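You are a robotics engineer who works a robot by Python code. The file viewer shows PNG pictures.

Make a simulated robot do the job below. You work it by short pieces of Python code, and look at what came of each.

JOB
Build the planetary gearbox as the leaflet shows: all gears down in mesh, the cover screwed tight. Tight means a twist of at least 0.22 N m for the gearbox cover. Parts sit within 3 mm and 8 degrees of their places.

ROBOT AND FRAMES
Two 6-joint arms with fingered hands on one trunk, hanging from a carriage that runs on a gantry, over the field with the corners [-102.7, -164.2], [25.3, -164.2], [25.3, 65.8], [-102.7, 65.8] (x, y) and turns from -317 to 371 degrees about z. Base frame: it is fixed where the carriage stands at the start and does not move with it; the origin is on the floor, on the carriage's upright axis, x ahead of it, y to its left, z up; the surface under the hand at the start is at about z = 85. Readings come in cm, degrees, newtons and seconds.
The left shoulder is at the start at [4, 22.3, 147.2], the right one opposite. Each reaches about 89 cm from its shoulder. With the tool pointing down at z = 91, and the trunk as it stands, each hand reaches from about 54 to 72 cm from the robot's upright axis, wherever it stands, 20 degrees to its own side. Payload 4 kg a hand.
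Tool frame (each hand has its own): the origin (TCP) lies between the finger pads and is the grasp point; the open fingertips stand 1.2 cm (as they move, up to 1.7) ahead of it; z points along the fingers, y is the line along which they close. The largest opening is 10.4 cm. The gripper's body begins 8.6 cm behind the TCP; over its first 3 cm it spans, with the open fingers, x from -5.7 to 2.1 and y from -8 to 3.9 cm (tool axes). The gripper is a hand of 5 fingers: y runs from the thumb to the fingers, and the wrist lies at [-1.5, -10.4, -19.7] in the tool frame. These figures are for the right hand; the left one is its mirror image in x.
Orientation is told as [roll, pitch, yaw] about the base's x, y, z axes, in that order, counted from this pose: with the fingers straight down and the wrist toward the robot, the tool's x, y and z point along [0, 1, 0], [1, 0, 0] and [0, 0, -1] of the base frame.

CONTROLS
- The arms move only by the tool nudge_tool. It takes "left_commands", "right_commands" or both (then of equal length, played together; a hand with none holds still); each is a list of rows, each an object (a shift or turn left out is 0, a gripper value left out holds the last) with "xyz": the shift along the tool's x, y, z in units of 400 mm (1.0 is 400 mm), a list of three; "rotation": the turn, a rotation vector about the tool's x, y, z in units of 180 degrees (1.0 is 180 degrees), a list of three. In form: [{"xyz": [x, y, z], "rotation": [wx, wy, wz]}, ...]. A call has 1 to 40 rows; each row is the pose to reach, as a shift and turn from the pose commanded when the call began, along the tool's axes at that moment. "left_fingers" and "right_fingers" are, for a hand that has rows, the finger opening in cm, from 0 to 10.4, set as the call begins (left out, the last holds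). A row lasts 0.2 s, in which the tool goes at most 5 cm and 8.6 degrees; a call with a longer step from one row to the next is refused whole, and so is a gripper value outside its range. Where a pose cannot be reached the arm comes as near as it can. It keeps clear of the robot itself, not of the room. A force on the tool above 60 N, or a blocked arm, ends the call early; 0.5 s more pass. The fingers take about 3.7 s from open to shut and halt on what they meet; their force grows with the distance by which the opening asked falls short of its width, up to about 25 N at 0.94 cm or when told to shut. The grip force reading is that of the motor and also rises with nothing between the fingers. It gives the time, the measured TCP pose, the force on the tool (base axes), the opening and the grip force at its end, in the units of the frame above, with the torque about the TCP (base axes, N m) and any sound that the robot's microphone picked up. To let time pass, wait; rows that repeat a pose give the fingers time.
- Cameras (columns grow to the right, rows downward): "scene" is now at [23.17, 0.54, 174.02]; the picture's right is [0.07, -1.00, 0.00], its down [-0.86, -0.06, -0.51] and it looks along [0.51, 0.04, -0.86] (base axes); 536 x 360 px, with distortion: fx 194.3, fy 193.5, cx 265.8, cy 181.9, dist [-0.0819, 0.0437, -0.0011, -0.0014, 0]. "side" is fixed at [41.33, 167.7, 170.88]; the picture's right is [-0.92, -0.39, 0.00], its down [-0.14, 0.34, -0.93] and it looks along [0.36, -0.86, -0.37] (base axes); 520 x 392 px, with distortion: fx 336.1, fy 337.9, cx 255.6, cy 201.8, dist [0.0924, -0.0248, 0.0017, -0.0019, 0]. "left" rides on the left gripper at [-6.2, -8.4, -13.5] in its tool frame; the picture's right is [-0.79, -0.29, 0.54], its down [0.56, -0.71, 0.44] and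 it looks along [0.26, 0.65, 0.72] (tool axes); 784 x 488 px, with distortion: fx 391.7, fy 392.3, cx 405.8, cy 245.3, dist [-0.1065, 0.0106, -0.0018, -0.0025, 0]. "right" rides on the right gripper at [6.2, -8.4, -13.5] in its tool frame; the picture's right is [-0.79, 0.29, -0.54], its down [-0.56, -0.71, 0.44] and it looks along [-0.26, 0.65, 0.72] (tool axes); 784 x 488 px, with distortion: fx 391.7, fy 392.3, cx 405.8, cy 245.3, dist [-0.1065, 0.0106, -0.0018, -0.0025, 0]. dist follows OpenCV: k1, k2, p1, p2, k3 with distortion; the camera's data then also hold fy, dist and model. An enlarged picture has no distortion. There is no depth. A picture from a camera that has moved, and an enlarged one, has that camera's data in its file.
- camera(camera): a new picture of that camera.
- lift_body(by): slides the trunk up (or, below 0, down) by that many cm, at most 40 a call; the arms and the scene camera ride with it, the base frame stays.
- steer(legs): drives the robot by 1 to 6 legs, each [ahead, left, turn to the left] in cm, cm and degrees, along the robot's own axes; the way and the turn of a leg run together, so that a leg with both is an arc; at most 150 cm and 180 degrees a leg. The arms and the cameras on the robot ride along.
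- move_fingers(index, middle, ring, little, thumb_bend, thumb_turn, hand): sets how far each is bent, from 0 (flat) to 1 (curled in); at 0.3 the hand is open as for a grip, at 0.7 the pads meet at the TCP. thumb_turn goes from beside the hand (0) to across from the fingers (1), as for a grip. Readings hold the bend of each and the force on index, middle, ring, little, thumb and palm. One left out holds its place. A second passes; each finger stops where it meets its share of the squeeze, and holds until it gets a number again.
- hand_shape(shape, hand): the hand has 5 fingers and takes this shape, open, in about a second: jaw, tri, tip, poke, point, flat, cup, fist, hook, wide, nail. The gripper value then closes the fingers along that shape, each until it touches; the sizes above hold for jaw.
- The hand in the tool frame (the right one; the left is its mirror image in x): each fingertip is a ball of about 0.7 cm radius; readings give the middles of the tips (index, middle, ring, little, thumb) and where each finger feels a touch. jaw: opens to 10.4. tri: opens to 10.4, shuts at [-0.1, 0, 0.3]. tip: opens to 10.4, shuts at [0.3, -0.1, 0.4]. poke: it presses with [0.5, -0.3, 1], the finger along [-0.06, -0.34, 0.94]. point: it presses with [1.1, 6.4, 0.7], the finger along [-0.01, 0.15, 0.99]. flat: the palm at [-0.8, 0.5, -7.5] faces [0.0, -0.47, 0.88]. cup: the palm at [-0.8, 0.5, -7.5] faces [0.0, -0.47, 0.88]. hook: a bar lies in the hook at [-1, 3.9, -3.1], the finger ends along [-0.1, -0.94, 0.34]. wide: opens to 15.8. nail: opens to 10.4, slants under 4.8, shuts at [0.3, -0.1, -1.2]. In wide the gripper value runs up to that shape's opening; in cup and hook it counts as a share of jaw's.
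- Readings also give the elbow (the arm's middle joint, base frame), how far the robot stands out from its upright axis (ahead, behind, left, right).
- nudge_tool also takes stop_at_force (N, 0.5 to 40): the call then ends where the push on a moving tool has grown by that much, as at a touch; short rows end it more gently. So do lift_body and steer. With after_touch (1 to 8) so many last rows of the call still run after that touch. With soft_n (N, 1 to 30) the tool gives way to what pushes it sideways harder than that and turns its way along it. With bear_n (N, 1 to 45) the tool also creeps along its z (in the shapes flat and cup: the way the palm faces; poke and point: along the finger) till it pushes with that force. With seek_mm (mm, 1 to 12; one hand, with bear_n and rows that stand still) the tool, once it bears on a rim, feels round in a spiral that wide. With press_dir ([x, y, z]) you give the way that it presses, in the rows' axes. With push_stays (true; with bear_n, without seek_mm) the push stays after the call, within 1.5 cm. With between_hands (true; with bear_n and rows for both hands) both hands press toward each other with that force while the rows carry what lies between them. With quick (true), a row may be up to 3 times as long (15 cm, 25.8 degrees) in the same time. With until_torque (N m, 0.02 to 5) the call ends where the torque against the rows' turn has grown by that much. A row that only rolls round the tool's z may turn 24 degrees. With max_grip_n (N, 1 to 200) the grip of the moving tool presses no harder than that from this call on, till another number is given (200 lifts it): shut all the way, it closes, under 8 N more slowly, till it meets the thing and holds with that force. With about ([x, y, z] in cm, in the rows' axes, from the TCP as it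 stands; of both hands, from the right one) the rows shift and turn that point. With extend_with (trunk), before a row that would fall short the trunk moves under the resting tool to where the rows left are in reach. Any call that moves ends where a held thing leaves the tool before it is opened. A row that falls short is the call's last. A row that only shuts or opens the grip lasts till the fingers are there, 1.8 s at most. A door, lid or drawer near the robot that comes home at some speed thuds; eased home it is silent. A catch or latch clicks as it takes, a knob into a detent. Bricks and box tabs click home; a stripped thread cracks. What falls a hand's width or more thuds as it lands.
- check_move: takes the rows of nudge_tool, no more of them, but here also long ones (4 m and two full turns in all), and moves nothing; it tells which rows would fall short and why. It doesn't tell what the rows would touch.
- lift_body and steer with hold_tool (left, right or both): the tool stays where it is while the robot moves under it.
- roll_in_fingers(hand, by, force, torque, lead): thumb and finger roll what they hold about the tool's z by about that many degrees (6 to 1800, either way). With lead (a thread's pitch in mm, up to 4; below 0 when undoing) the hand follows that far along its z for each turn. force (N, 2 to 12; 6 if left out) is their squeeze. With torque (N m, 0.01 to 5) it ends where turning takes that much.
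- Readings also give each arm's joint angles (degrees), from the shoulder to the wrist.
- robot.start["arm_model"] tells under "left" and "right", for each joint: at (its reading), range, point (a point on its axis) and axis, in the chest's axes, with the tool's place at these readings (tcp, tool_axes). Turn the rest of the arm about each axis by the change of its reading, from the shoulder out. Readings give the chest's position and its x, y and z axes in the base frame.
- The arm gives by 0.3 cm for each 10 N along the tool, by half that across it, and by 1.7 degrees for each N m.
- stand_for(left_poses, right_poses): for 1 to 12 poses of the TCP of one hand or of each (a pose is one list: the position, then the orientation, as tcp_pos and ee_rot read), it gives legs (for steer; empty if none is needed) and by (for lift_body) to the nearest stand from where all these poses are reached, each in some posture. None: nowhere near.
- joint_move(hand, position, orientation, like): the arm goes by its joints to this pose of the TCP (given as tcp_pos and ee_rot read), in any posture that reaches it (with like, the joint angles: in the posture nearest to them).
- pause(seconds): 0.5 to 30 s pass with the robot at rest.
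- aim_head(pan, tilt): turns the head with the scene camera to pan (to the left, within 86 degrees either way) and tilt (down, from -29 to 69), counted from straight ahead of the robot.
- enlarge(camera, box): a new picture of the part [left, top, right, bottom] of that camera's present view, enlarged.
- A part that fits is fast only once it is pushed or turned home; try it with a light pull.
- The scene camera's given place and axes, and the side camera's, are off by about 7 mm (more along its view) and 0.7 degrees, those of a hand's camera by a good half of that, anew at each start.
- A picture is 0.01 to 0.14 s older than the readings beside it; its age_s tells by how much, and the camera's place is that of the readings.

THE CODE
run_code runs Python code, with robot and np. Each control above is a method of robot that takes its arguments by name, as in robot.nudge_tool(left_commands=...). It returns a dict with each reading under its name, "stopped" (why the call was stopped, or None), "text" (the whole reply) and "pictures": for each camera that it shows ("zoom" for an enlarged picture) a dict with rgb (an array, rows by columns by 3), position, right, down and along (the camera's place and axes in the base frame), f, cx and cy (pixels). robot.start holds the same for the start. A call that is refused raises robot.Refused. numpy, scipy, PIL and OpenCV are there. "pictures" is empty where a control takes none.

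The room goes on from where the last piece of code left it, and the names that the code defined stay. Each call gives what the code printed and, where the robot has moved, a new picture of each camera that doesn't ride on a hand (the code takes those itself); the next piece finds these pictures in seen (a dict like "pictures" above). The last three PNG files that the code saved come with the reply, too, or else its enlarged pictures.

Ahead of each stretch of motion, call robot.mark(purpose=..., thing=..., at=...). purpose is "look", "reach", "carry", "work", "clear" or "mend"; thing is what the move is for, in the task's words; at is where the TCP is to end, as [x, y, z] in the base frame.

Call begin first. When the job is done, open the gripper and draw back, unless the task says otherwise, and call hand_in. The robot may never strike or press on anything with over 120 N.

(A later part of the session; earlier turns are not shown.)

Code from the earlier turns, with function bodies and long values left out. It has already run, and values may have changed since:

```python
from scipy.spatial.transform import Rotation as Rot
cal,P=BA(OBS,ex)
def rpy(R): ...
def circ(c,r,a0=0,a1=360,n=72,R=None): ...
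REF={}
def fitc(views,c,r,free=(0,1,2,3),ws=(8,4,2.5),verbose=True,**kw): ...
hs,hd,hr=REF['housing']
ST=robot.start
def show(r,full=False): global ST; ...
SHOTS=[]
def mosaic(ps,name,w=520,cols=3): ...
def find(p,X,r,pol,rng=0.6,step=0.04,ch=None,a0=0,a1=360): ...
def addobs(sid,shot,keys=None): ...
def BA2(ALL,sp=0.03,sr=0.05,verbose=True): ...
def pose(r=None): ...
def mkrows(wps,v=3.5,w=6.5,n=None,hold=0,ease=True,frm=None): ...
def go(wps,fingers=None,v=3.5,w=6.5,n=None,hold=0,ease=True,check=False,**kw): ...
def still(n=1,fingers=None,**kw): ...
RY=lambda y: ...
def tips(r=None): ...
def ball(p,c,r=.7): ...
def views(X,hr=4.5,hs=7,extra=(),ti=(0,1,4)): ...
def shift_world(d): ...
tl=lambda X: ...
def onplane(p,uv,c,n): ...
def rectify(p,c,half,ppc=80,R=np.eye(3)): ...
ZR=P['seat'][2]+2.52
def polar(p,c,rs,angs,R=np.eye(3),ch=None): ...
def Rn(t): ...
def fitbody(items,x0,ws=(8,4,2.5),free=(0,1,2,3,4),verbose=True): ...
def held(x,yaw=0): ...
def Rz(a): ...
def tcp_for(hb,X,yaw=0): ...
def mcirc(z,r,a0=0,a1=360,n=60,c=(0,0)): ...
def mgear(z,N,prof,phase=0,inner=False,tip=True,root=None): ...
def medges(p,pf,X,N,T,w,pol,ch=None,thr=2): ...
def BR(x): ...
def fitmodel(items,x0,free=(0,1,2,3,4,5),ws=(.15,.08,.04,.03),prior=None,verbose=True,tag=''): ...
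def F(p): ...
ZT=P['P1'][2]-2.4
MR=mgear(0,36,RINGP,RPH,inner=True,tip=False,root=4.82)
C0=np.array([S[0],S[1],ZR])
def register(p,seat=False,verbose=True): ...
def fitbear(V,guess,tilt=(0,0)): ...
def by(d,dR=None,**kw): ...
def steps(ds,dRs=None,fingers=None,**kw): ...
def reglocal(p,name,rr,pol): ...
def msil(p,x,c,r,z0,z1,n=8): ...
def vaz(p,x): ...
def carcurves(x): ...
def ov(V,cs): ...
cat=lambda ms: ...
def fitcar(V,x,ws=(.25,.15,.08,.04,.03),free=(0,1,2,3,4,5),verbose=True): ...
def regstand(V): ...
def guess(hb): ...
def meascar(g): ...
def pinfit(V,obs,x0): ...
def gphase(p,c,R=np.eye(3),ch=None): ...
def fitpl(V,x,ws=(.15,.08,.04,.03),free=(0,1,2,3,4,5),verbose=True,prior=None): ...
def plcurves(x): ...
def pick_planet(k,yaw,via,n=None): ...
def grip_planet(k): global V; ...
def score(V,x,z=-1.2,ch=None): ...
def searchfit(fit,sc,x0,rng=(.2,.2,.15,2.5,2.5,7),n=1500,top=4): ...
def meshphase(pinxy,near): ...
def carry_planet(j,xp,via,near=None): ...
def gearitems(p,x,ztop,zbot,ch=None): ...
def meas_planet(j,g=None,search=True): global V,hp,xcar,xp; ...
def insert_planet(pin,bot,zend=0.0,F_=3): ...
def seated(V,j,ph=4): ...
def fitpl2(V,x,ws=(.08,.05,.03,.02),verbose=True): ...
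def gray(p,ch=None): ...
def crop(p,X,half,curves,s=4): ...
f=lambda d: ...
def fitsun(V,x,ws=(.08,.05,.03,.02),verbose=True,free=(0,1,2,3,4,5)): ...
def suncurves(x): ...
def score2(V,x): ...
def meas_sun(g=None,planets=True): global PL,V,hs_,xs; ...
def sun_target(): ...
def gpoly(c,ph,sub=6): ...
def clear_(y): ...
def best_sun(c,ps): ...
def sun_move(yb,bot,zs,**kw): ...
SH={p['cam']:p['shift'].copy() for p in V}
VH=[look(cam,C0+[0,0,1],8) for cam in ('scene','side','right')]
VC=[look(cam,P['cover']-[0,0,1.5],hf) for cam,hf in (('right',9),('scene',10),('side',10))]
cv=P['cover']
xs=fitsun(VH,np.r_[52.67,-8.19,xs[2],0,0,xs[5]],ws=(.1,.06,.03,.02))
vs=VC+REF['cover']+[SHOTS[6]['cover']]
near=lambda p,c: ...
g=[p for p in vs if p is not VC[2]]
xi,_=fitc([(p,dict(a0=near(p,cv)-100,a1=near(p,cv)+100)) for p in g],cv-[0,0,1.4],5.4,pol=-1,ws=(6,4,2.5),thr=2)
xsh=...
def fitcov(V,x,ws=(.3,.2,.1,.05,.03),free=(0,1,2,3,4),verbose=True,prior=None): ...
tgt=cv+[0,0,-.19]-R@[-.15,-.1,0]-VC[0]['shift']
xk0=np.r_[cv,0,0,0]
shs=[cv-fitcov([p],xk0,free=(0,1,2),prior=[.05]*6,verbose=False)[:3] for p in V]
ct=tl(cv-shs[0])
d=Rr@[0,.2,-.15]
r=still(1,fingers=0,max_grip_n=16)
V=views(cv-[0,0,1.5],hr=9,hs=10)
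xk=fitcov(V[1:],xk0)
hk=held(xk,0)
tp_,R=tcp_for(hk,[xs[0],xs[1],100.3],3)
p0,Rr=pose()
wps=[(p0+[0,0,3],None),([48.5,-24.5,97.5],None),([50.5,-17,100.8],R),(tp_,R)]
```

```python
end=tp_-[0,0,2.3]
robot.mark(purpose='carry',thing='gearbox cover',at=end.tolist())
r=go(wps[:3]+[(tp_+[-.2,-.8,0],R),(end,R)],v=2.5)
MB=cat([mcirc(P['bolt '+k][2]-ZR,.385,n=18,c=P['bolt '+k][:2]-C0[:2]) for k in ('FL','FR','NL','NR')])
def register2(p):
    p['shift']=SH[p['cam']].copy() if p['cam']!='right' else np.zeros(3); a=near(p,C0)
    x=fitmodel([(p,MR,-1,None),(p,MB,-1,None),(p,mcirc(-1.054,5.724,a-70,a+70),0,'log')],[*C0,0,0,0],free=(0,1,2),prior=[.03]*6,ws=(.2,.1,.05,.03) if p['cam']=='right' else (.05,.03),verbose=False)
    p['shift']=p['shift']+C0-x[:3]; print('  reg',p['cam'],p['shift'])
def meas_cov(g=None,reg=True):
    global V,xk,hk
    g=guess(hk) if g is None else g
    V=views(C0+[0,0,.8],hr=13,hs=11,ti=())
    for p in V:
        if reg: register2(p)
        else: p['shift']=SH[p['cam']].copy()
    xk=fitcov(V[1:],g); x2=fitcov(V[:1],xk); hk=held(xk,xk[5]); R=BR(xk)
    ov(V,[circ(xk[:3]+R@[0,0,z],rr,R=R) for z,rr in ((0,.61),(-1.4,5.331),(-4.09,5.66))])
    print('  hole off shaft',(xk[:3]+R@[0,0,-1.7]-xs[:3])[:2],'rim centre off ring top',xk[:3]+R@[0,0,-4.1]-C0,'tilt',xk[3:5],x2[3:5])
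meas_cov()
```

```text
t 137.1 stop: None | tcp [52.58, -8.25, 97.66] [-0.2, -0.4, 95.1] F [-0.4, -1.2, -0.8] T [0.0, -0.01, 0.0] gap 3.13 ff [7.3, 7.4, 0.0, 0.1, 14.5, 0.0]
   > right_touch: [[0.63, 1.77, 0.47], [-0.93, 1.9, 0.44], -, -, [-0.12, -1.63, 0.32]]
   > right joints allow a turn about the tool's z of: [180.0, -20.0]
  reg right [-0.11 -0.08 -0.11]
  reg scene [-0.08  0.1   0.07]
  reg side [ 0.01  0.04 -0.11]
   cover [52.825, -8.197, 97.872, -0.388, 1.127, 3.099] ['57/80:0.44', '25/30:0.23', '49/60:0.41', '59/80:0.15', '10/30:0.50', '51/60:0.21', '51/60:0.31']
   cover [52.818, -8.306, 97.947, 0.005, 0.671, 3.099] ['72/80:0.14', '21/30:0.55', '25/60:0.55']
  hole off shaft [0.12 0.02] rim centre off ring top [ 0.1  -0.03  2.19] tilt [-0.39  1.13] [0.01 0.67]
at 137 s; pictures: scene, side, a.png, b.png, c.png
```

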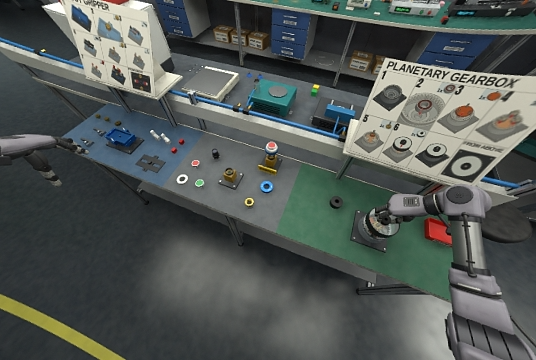

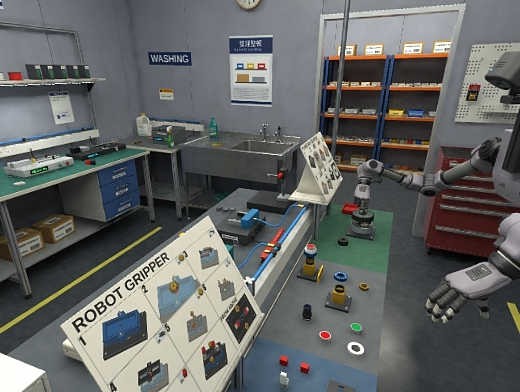

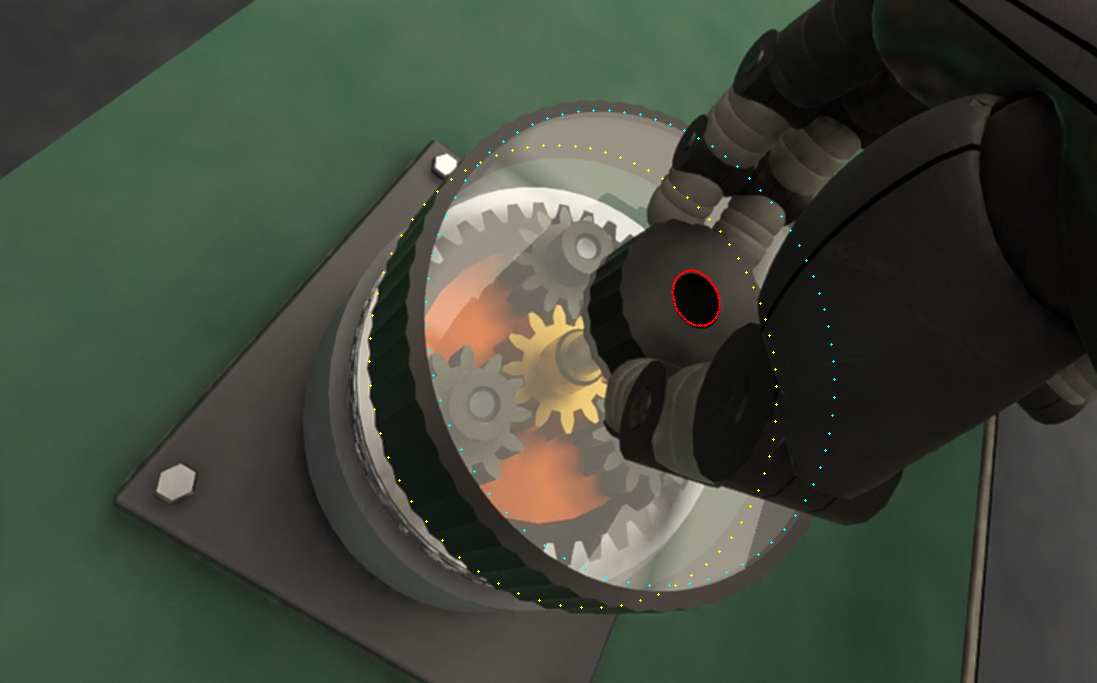

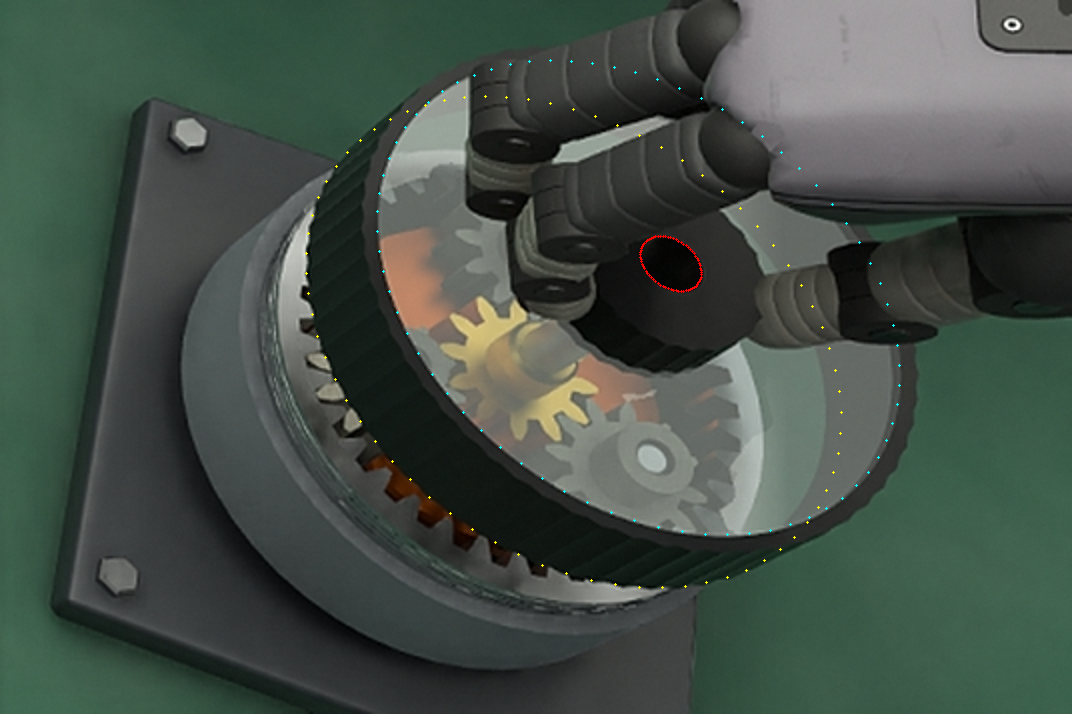

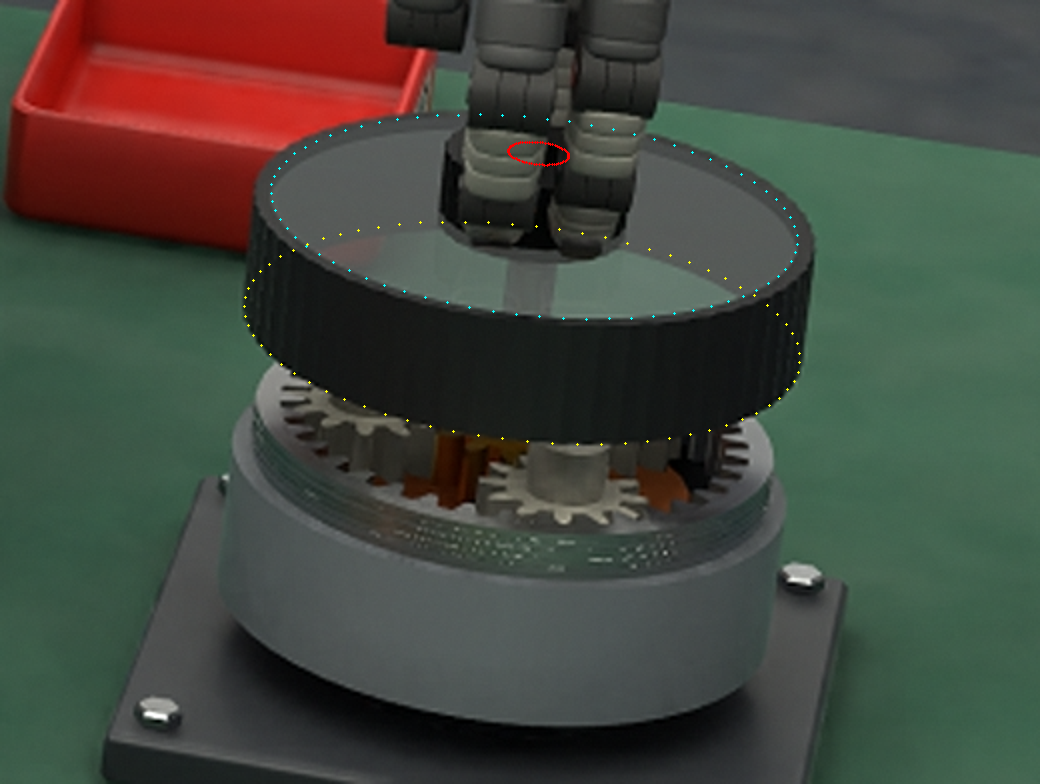

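```python
def cov_move(zs,**kw):
    p0,Rr=pose(); w=np.array([-xk[3],-xk[4],0])*.8; dR=Rot.from_rotvec(np.radians(w)).as_matrix(); m=xk[:3]+BR(xk)@[0,0,-3]
    d=(C0+[.01,-.01,0]-(p0+dR@(m-p0)))*[1,1,0]
    robot.mark(purpose='carry',thing='gearbox cover',at=(p0+d-[0,0,zs[-1]]).tolist())
    return steps([d-[0,0,z] for z in zs],[w]*len(zs),**kw)
r=cov_move([.15,.4,.65,.9,1.2,1.5,1.75],stop_at_force=3)
meas_cov()
```

```text
t 138.9 stop: None | tcp [52.55, -8.44, 96.0] [-0.8, -0.7, 95.2] F [-0.2, 0.4, -1.6] T [0.02, 0.0, 0.02] gap 3.05 ff [7.1, 7.5, 0.1, 0.0, 14.5, 0.0]
   > right_touch: [[0.62, 1.77, 0.43], [-0.9, 1.83, 0.4], -, -, [-0.03, -1.61, 0.33]]
   > right joints allow a turn about the tool's z of: [180.0, -20.0]
  reg right [-0.11  0.01  0.01]
  reg scene [-0.06  0.1   0.04]
  reg side [ 0.01  0.04 -0.11]
   cover [52.613, -8.267, 96.141, 0.32, 0.142, 3.195] ['53/80:0.38', '18/30:0.22', '48/60:0.40', '71/80:0.21', '11/30:0.43', '50/60:0.35', '53/60:0.25']
   cover [52.594, -8.354, 96.198, 0.674, 0.04, 3.195] ['69/80:0.14', '20/30:0.38', '31/60:0.49']
  hole off shaft [-0.06 -0.03] rim centre off ring top [-0.04 -0.04  0.46] tilt [0.32 0.14] [0.67 0.04]
at 139 s; pictures: scene, side, a.png, b.png, c.png
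```

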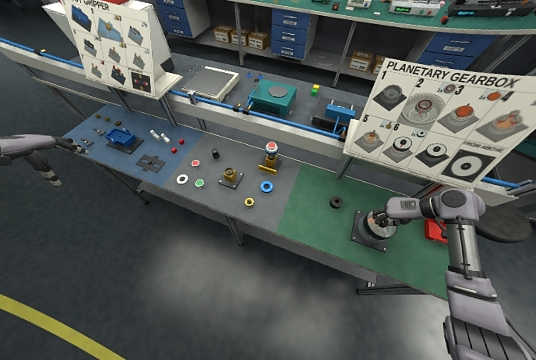

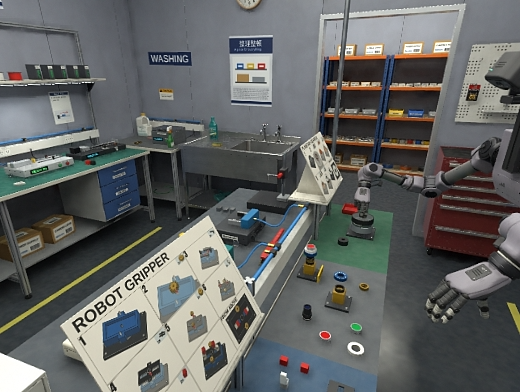

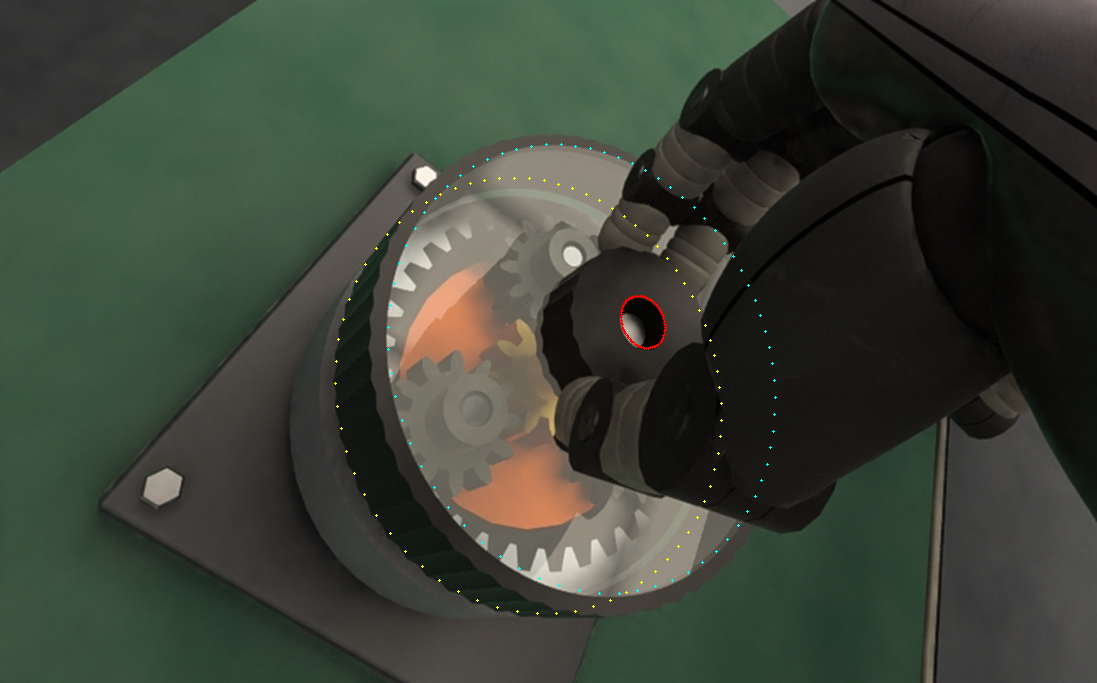

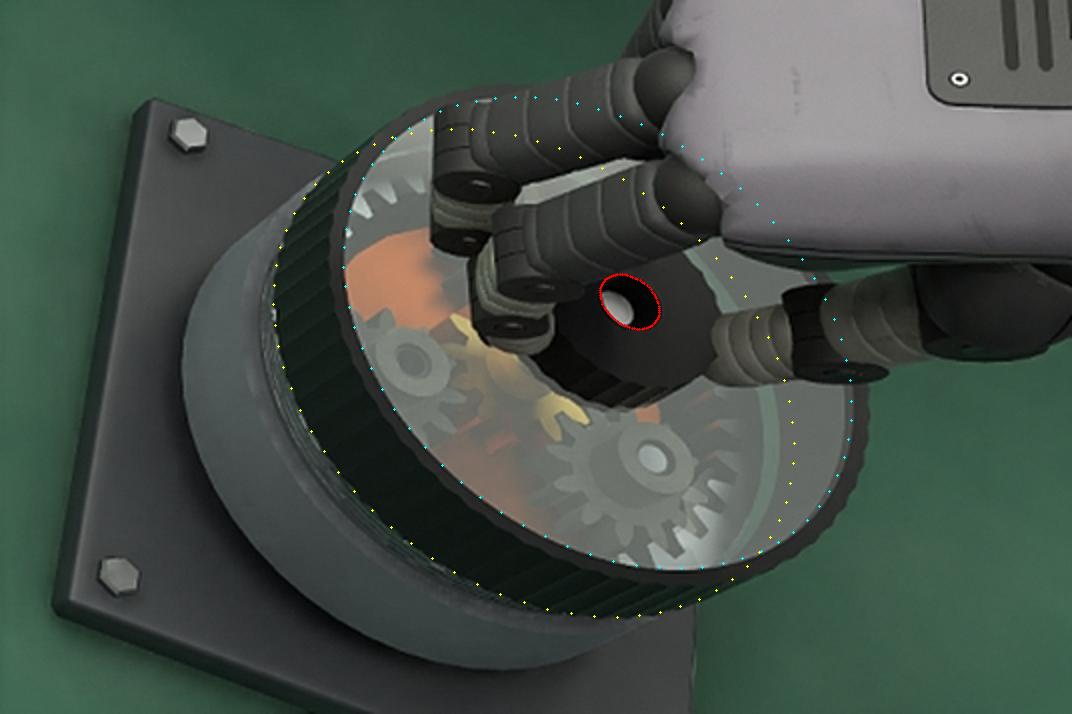

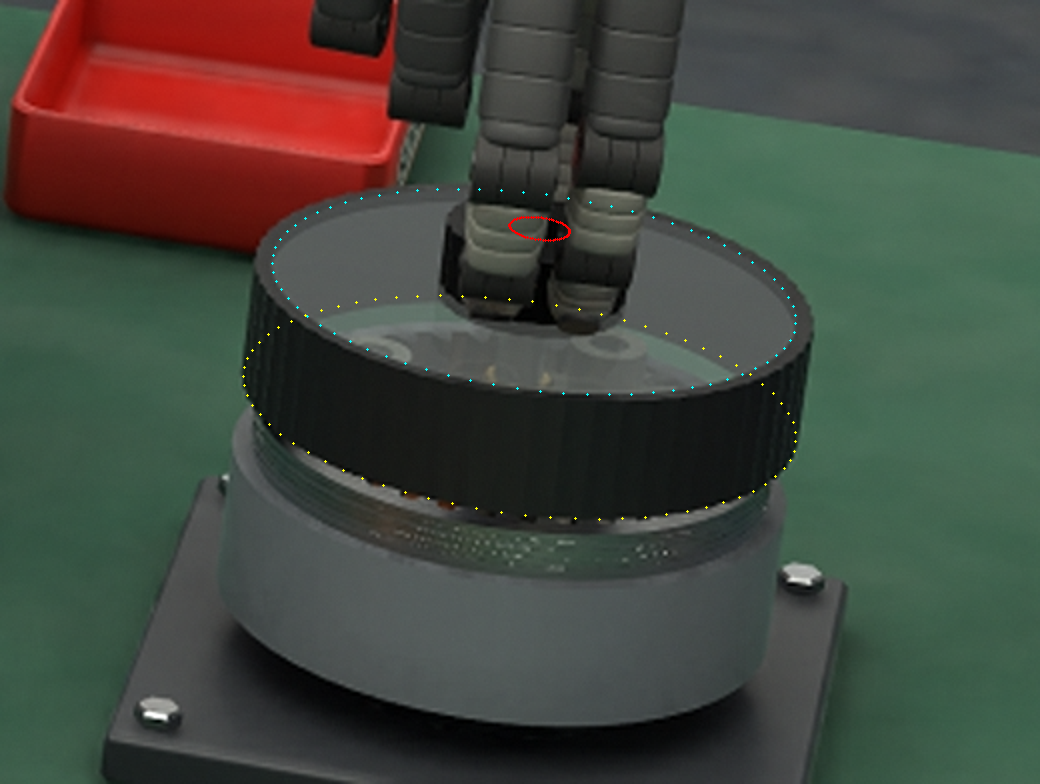

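```python
print(ST.keys() if isinstance(ST,dict) else ST)
print(pose())
```

```text
dict_keys(['stopped', 'text', 'time_s', 'left_tcp_pos', 'left_ee_rot', 'left_wrist_force', 'left_torque', 'left_finger_gap', 'left_grasp_force', 'left_shape', 'left_bend', 'left_finger forces', 'left_fingertips', 'left_joint angles', 'left_elbow', 'right_tcp_pos', 'right_ee_rot', 'right_wrist_force', 'right_torque', 'right_finger_gap', 'right_grasp_force', 'right_shape', 'right_bend', 'right_finger forces', 'right_fingertips', 'right_touch', 'right_joint angles', 'right_elbow', "right joints allow a turn about the tool's z of", 'trunk travel left (down, up)', 'robot x, y, heading', 'stands out', 'chest position', 'chest axes', 'head pan, tilt', 'pictures'])
(array([52.55, -8.44, 96.  ]), array([[-1.  , -0.09,  0.01],
       [-0.09,  1.  ,  0.01],
       [-0.01,  0.01, -1.  ]]))
at 139 s; pictures: none, as the robot has not moved
```

```python
print(ST['text'])
r=cov_move([.2,.4,.6,.75,.9,1.05,1.2,1.35,1.5],stop_at_force=3.5)
meas_cov()
```

```text
time_s: 138.9
left_tcp_pos: [23.64, 88.94, 116.38]
left_ee_rot: [0.0, 0.0, 18.1]
left_wrist_force: [-0.3, -0.3, -0.5]
left_torque: [0.01, 0.01, -0.01]
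left_finger_gap: 10.37
left_grasp_force: 0.0
left_shape: jaw
left_bend: [0.3, 0.3, 0.3, 0.3, 0.3, 0.98]
left_finger forces: [0.0, 0.0, 0.1, 0.0, 0.1, 0.1]
left_fingertips: [[-1.13, 5.83, 0.35], [0.96, 5.93, 0.39], [3.15, 5.91, 0.01], [5.56, 5.51, -1.75], [0.04, -5.96, 0.18]]
left_joint angles: [24.3, 66.0, 0.0, 93.4, 65.4, -78.6, 3.1]
left_elbow: [-11.65, 71.29, 123.82]
right_tcp_pos: [52.55, -8.44, 96.0]
right_ee_rot: [-0.8, -0.7, 95.2]
right_wrist_force: [-0.2, 0.4, -1.6]
right_torque: [0.02, 0.0, 0.02]
right_finger_gap: 3.05
right_grasp_force: 16.2
right_shape: tri
right_bend: [0.59, 0.58, 1.0, 1.0, 0.58, 1.0]
right_finger forces: [7.1, 7.5, 0.1, 0.0, 14.5, 0.0]
right_fingertips: [[0.74, 2.2, 0.42], [-0.92, 2.34, 0.36], [-2.75, -0.43, -6.62], [-4.36, -0.75, -7.11], [0.02, -2.13, 0.31]]
right_touch: [[0.62, 1.77, 0.43], [-0.9, 1.83, 0.4], -, -, [-0.03, -1.61, 0.33]]
right_joint angles: [22.0, 39.4, 0.0, 85.8, 75.7, -98.0, -71.1]
right_elbow: [22.87, -20.74, 111.78]
right joints allow a turn about the tool's z of: [180.0, -20.0]
trunk travel left (down, up): [-52.5, 27.5]
robot x, y, heading: [-7.11, 16.04, 17.9]
stands out: [59.3, 9.4, 65.8, 57.5]
chest position: [-6.96, 16.27, 135.16]
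chest axes: [[0.9506, 0.3105, 0.0], [-0.3105, 0.9506, 0.0], [0.0, 0.0, 1.0]]
head pan, tilt: [4.2, 59.1]
t 141.2 stop: stopped in row 9 (right hand): the force on the tool changed by as much as was asked; the commanded pose now lies on the row's line, as far along as the tool got | tcp [52.5, -8.37, 94.97] [-1.0, -0.2, 94.9] F [-0.8, 0.3, 0.9] T [0.02, -0.03, 0.0] gap 3.05 ff [7.1, 8.2, 0.0, 0.1, 15.0, 0.0]
   > right_touch: [[0.64, 1.72, 0.35], [-0.96, 1.79, 0.34], -, -, [0.06, -1.81, 0.27]]
   > right joints allow a turn about the tool's z of: [190.0, -20.0]
   > stopped in row 9 (right hand): the force on the tool changed by as much as was asked; the commanded pose now lies on the row's line, as far along as the tool got
  reg right [-0.12  0.06 -0.15]
  reg scene [-0.12  0.15  0.14]
  reg side [ 0.01  0.05 -0.12]
   cover [52.639, -8.174, 94.997, 0.018, 0.112, 2.893] ['49/80:0.39', '12/30:0.68', '57/60:0.28', '57/80:0.19', '10/30:0.61', '53/60:0.22', '48/60:0.20']
   cover [52.608, -8.275, 95.137, 0.273, -0.022, 2.893] ['70/80:0.15', '19/30:0.41', '30/60:0.51']
  hole off shaft [-0.03  0.06] rim centre off ring top [-0.01  0.03 -0.69] tilt [0.02 0.11] [ 0.27 -0.02]
at 141 s; pictures: scene, side, a.png, b.png, c.png
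```

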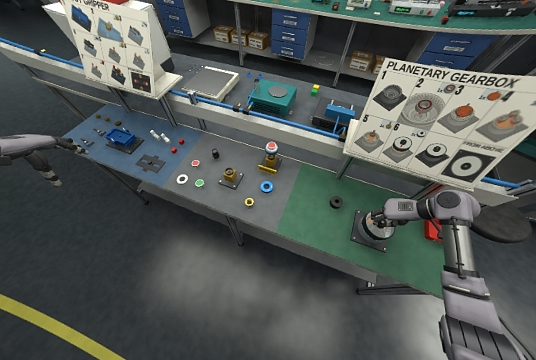

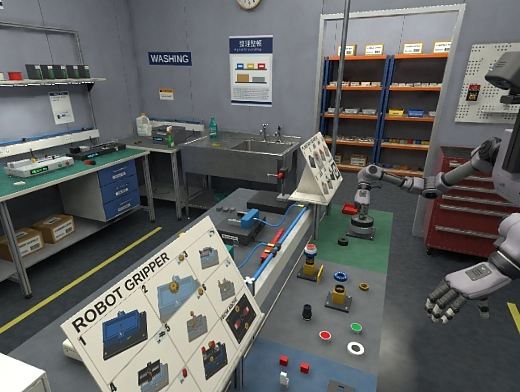

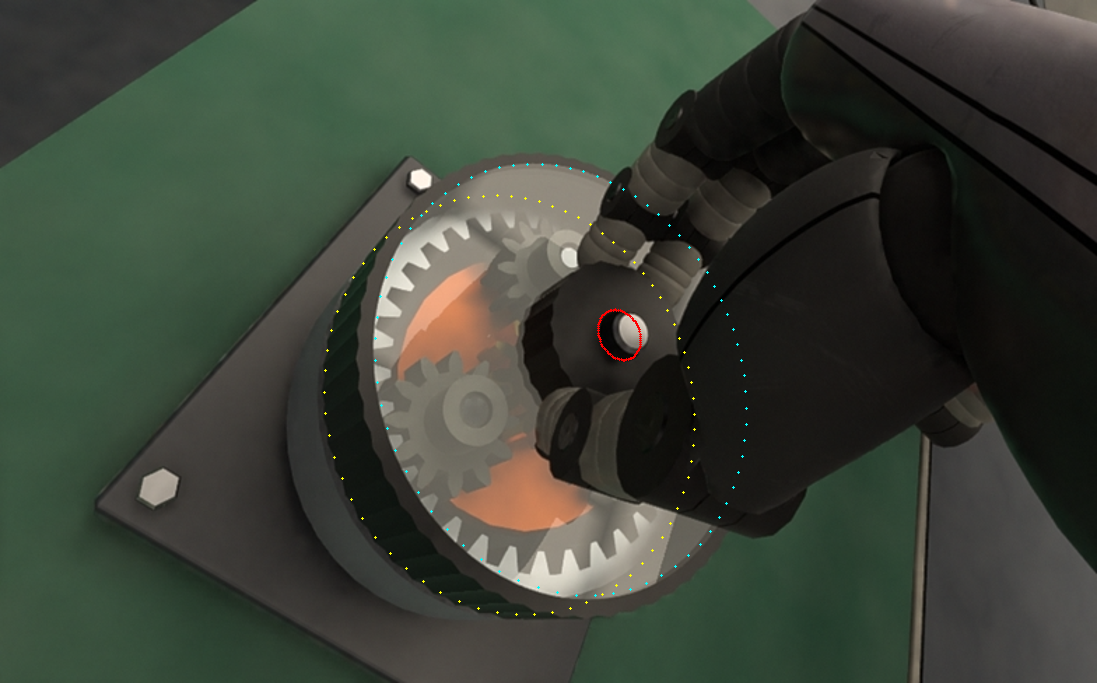

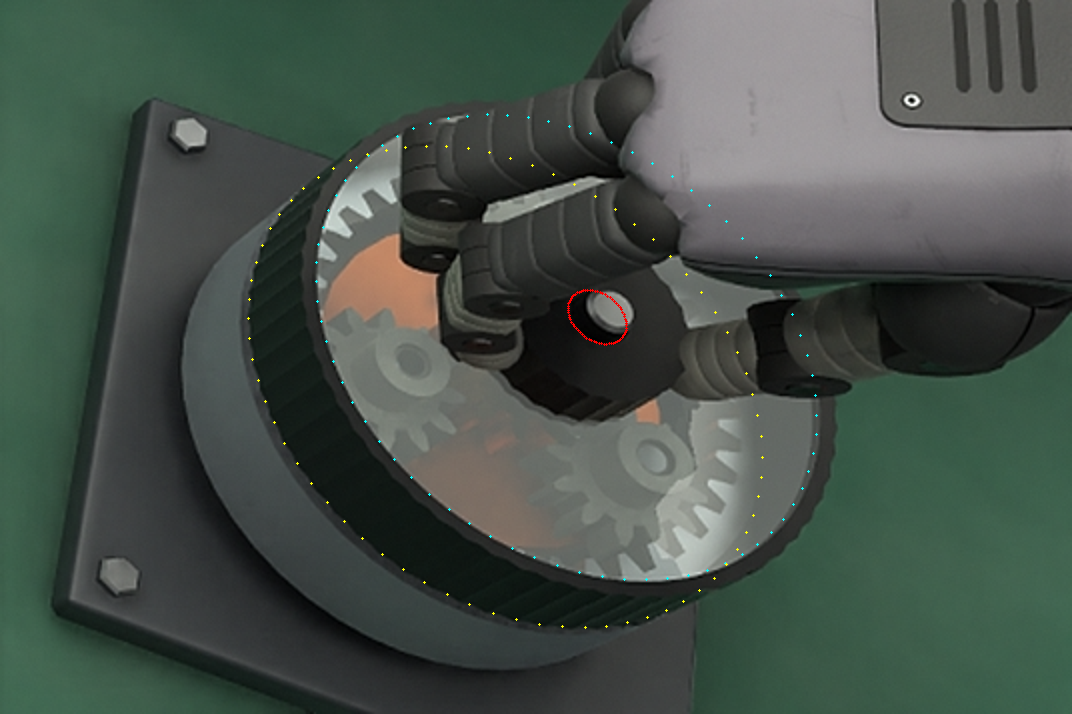

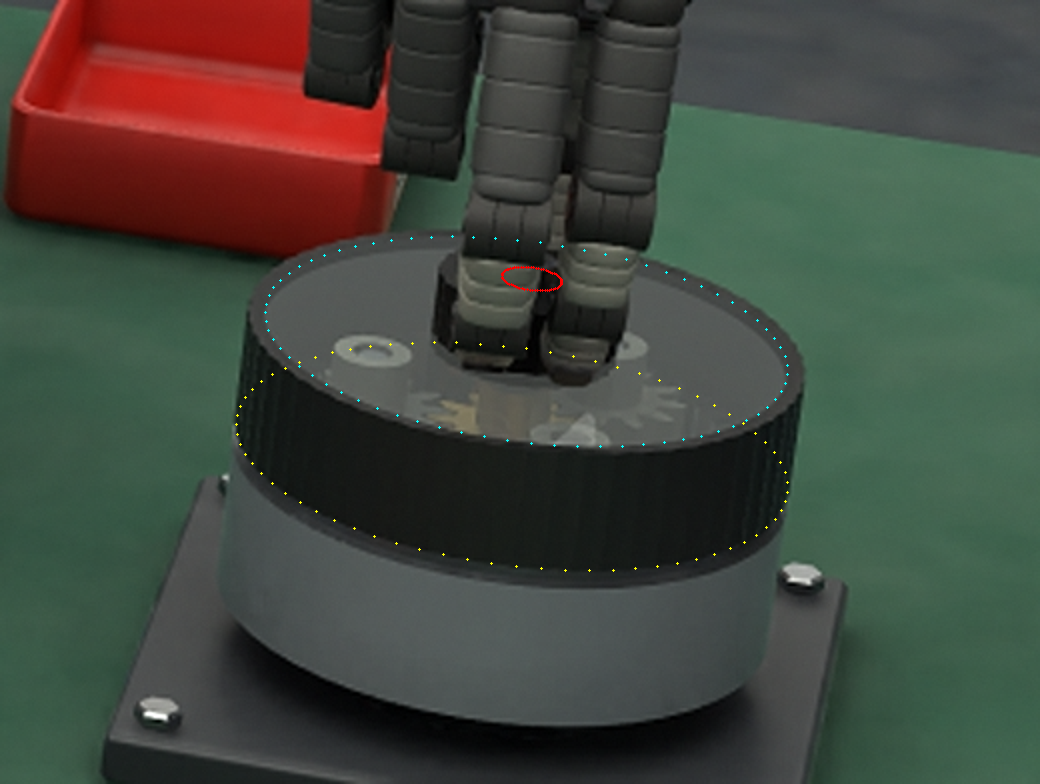

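```python
def turnrows(deg,step=8,dz=0):
    p0,Rr=pose(); n=int(np.ceil(abs(deg)/step)); ax=Rr.T@np.array([0,0,1.])
    return [{'xyz':(ax*dz*(i+1)/n/40).tolist(),'rotation':(ax*deg*(i+1)/n/180).tolist()} for i in range(n)]
for d in (-170,-178):
    print(robot.check_move(right_commands=turnrows(d))['text'])
T=np.array(ST['right_fingertips'])[[0,1,4],:2]
A=2*(T[1:]-T[0]); b=(T[1:]**2).sum(1)-(T[0]**2).sum(); print(np.linalg.solve(A,b), T)
p0,Rr=pose(); print(tl(np.r_[C0[:2],p0[2]]), hk)
```

```text
every row is in reach
right fingertips at the last pose, as now bent (base frame): [[53.7, -10.3, 94.6], [52.1, -10.9, 94.6], [49.9, -8.6, 101.6], [48.3, -8.8, 102.1], [52.0, -6.2, 94.7]]
every row is in reach
right fingertips at the last pose, as now bent (base frame): [[53.4, -10.5, 94.6], [51.8, -10.8, 94.6], [49.9, -8.3, 101.6], [48.3, -8.2, 102.1], [52.3, -6.2, 94.7]]
[-0.27  0.14] [[ 0.74  2.2 ]
 [-0.92  2.34]
 [ 0.02 -2.13]]
[-0.16  0.16  0.  ] (array([-0.16,  0.18, -0.02]), array([[-1.  , -0.03, -0.02],
       [-0.04,  1.  ,  0.  ],
       [ 0.02,  0.  , -1.  ]]))
at 141 s; pictures: scene, side
```

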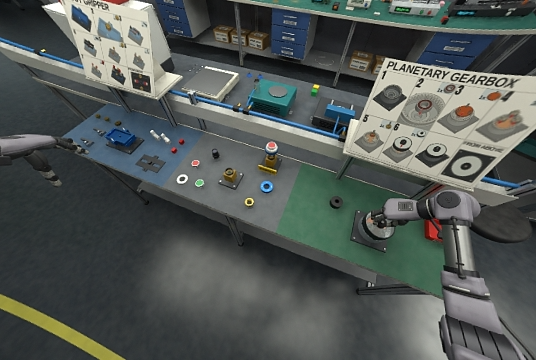

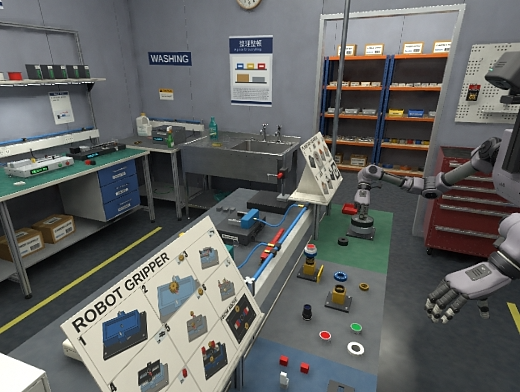

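```python
p0,Rr=pose()
robot.mark(purpose='work',thing='gearbox cover',at=[52.78,-8.06,94.8])
r=show(robot.nudge_tool(right_commands=turnrows(-170),about=[-.18,.15,0],bear_n=4,until_torque=.3))
g=xk.copy(); g[2]-=.1
meas_cov(g)
```

```text
t 146.1 stop: None | tcp [52.92, -8.08, 94.8] [-0.6, -0.4, -75.0] F [0.4, -1.1, 3.1] T [0.0, -0.03, 0.02] gap 2.97 ff [9.3, 8.6, 0.0, 0.0, 14.7, 0.0]
   > right_touch: [[0.61, 1.81, 0.44], [-0.93, 1.89, 0.33], -, -, [0.02, -1.76, 0.35]]
   > right joints allow a turn about the tool's z of: [20.0, -190.0]
  reg right [-0.14 -0.12 -0.05]
  reg scene [-0.06  0.1   0.05]
  reg side [ 0.    0.05 -0.12]
   cover [52.636, -8.209, 94.885, -0.018, -0.005, 2.893] ['41/80:0.22', '12/30:0.68', '25/60:0.40', '57/80:0.20', '3/30:0.91', '48/60:0.24', '51/60:0.17']
   cover [52.665, -8.124, 95.043, -0.198, -0.025, 2.893] ['74/80:0.15', '14/30:0.28', '33/60:0.47']
  hole off shaft [-0.03  0.02] rim centre off ring top [-0.01 -0.01 -0.8 ] tilt [-0.02 -0.01] [-0.2  -0.02]
at 146 s; pictures: scene, side, a.png, b.png, c.png
```

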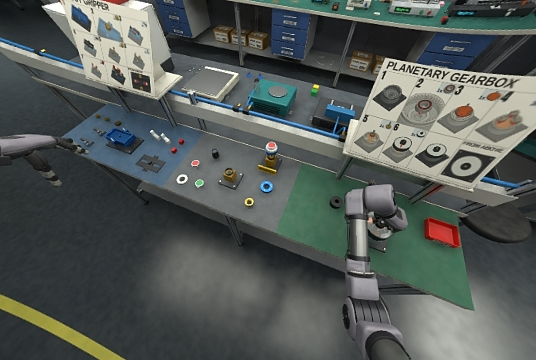

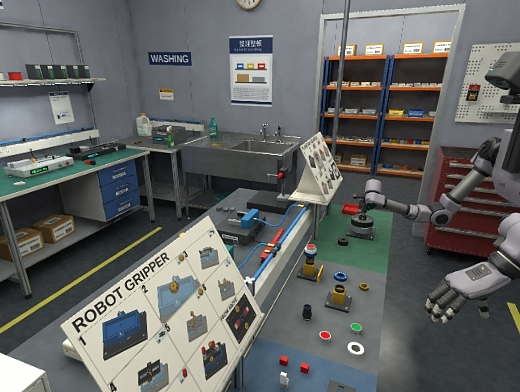

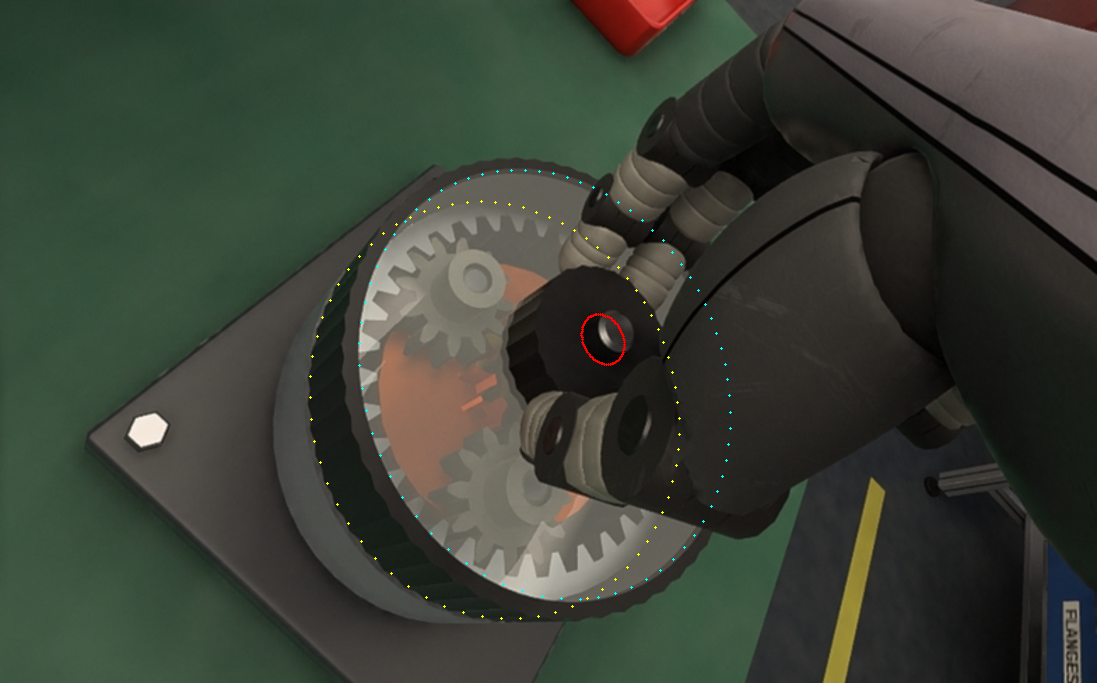

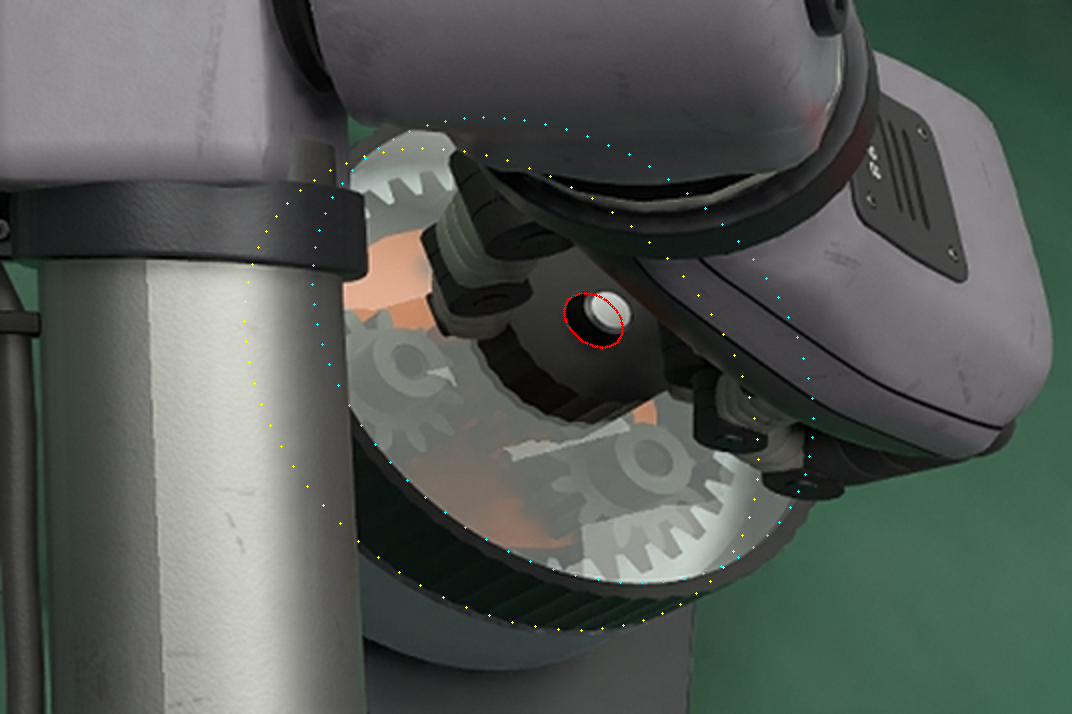

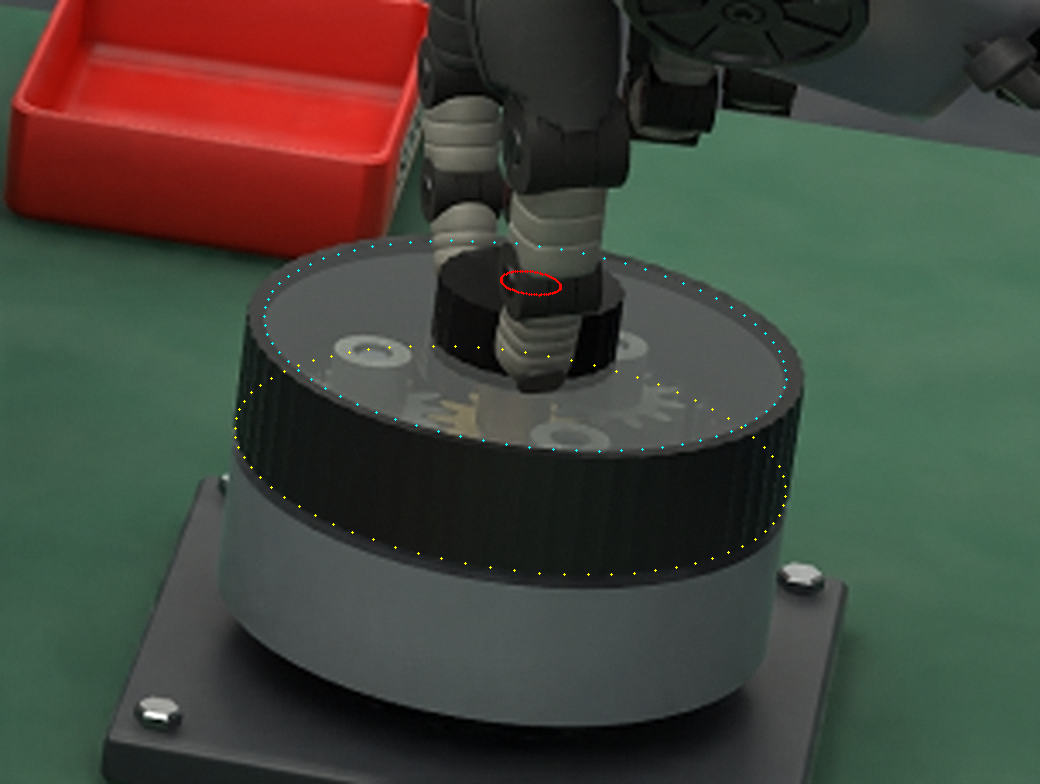

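```python
def windrows(deg,target,up=.35):
    p0,Rr=pose(); u=Rr.T@np.array([0,0,1.])
    rows=[{'xyz':(u*z/40).tolist(),'rotation':[0,0,0]} for z in (0.03,up*.5,up)]
    n=13; s=np.arange(1,n+1)/n; s=.4*s+.6*(3*s**2-2*s**3)
    rows+=[{'xyz':(u*up/40).tolist(),'rotation':[0,0,-deg*k/180]} for k in s]
    d=Rr.T@(np.array(target)-p0)
    rows+=[{'xyz':(((1-k)*u*up+k*d)/40).tolist(),'rotation':[0,0,-deg/180]} for k in (.6,1)]
    return rows
tg=[52.5,-8.37,94.8]
rows=windrows(174,tg)
print(robot.check_move(right_commands=rows)['text'])
robot.mark(purpose='reach',thing='gearbox cover',at=tg)
r=show(robot.nudge_tool(right_commands=rows,right_fingers=5.2))
meas_cov(xk.copy())
```

```text
every row is in reach
right fingertips at the last pose, as now bent (base frame): [[51.3, -6.3, 94.3], [53.0, -5.9, 94.3], [55.2, -8.2, 101.2], [56.8, -8.3, 101.7], [52.7, -10.6, 94.3]]
t 151.4 stop: None | tcp [52.44, -8.23, 94.67] [0.8, 0.0, 99.0] F [0.8, 0.7, 4.7] T [0.16, -0.07, 0.0] gap 5.28 ff [0.1, 3.7, 0.1, 0.0, 0.0, 0.0]
   > right_touch: [-, [-1.19, 3.22, 1.12], -, -, -]
   > right joints allow a turn about the tool's z of: [190.0, -10.0]
  reg right [-0.23 -0.01 -0.11]
  reg scene [-0.1   0.13  0.13]
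  reg side [-0.    0.05 -0.12]
   cover [52.627, -8.188, 94.904, -0.224, 0.102, 2.893] ['57/80:0.37', '12/30:0.68', '51/60:0.39', '54/80:0.18', '7/30:0.49', '47/60:0.27', '51/60:0.21']
   cover [52.606, -8.27, 95.043, 0.343, -0.175, 2.893] ['67/80:0.13', '17/30:0.34', '31/60:0.37']
  hole off shaft [-0.04  0.04] rim centre off ring top [-0.02 -0.   -0.78] tilt [-0.22  0.1 ] [ 0.34 -0.17]
at 151 s; pictures: scene, side, a.png, b.png, c.png
```

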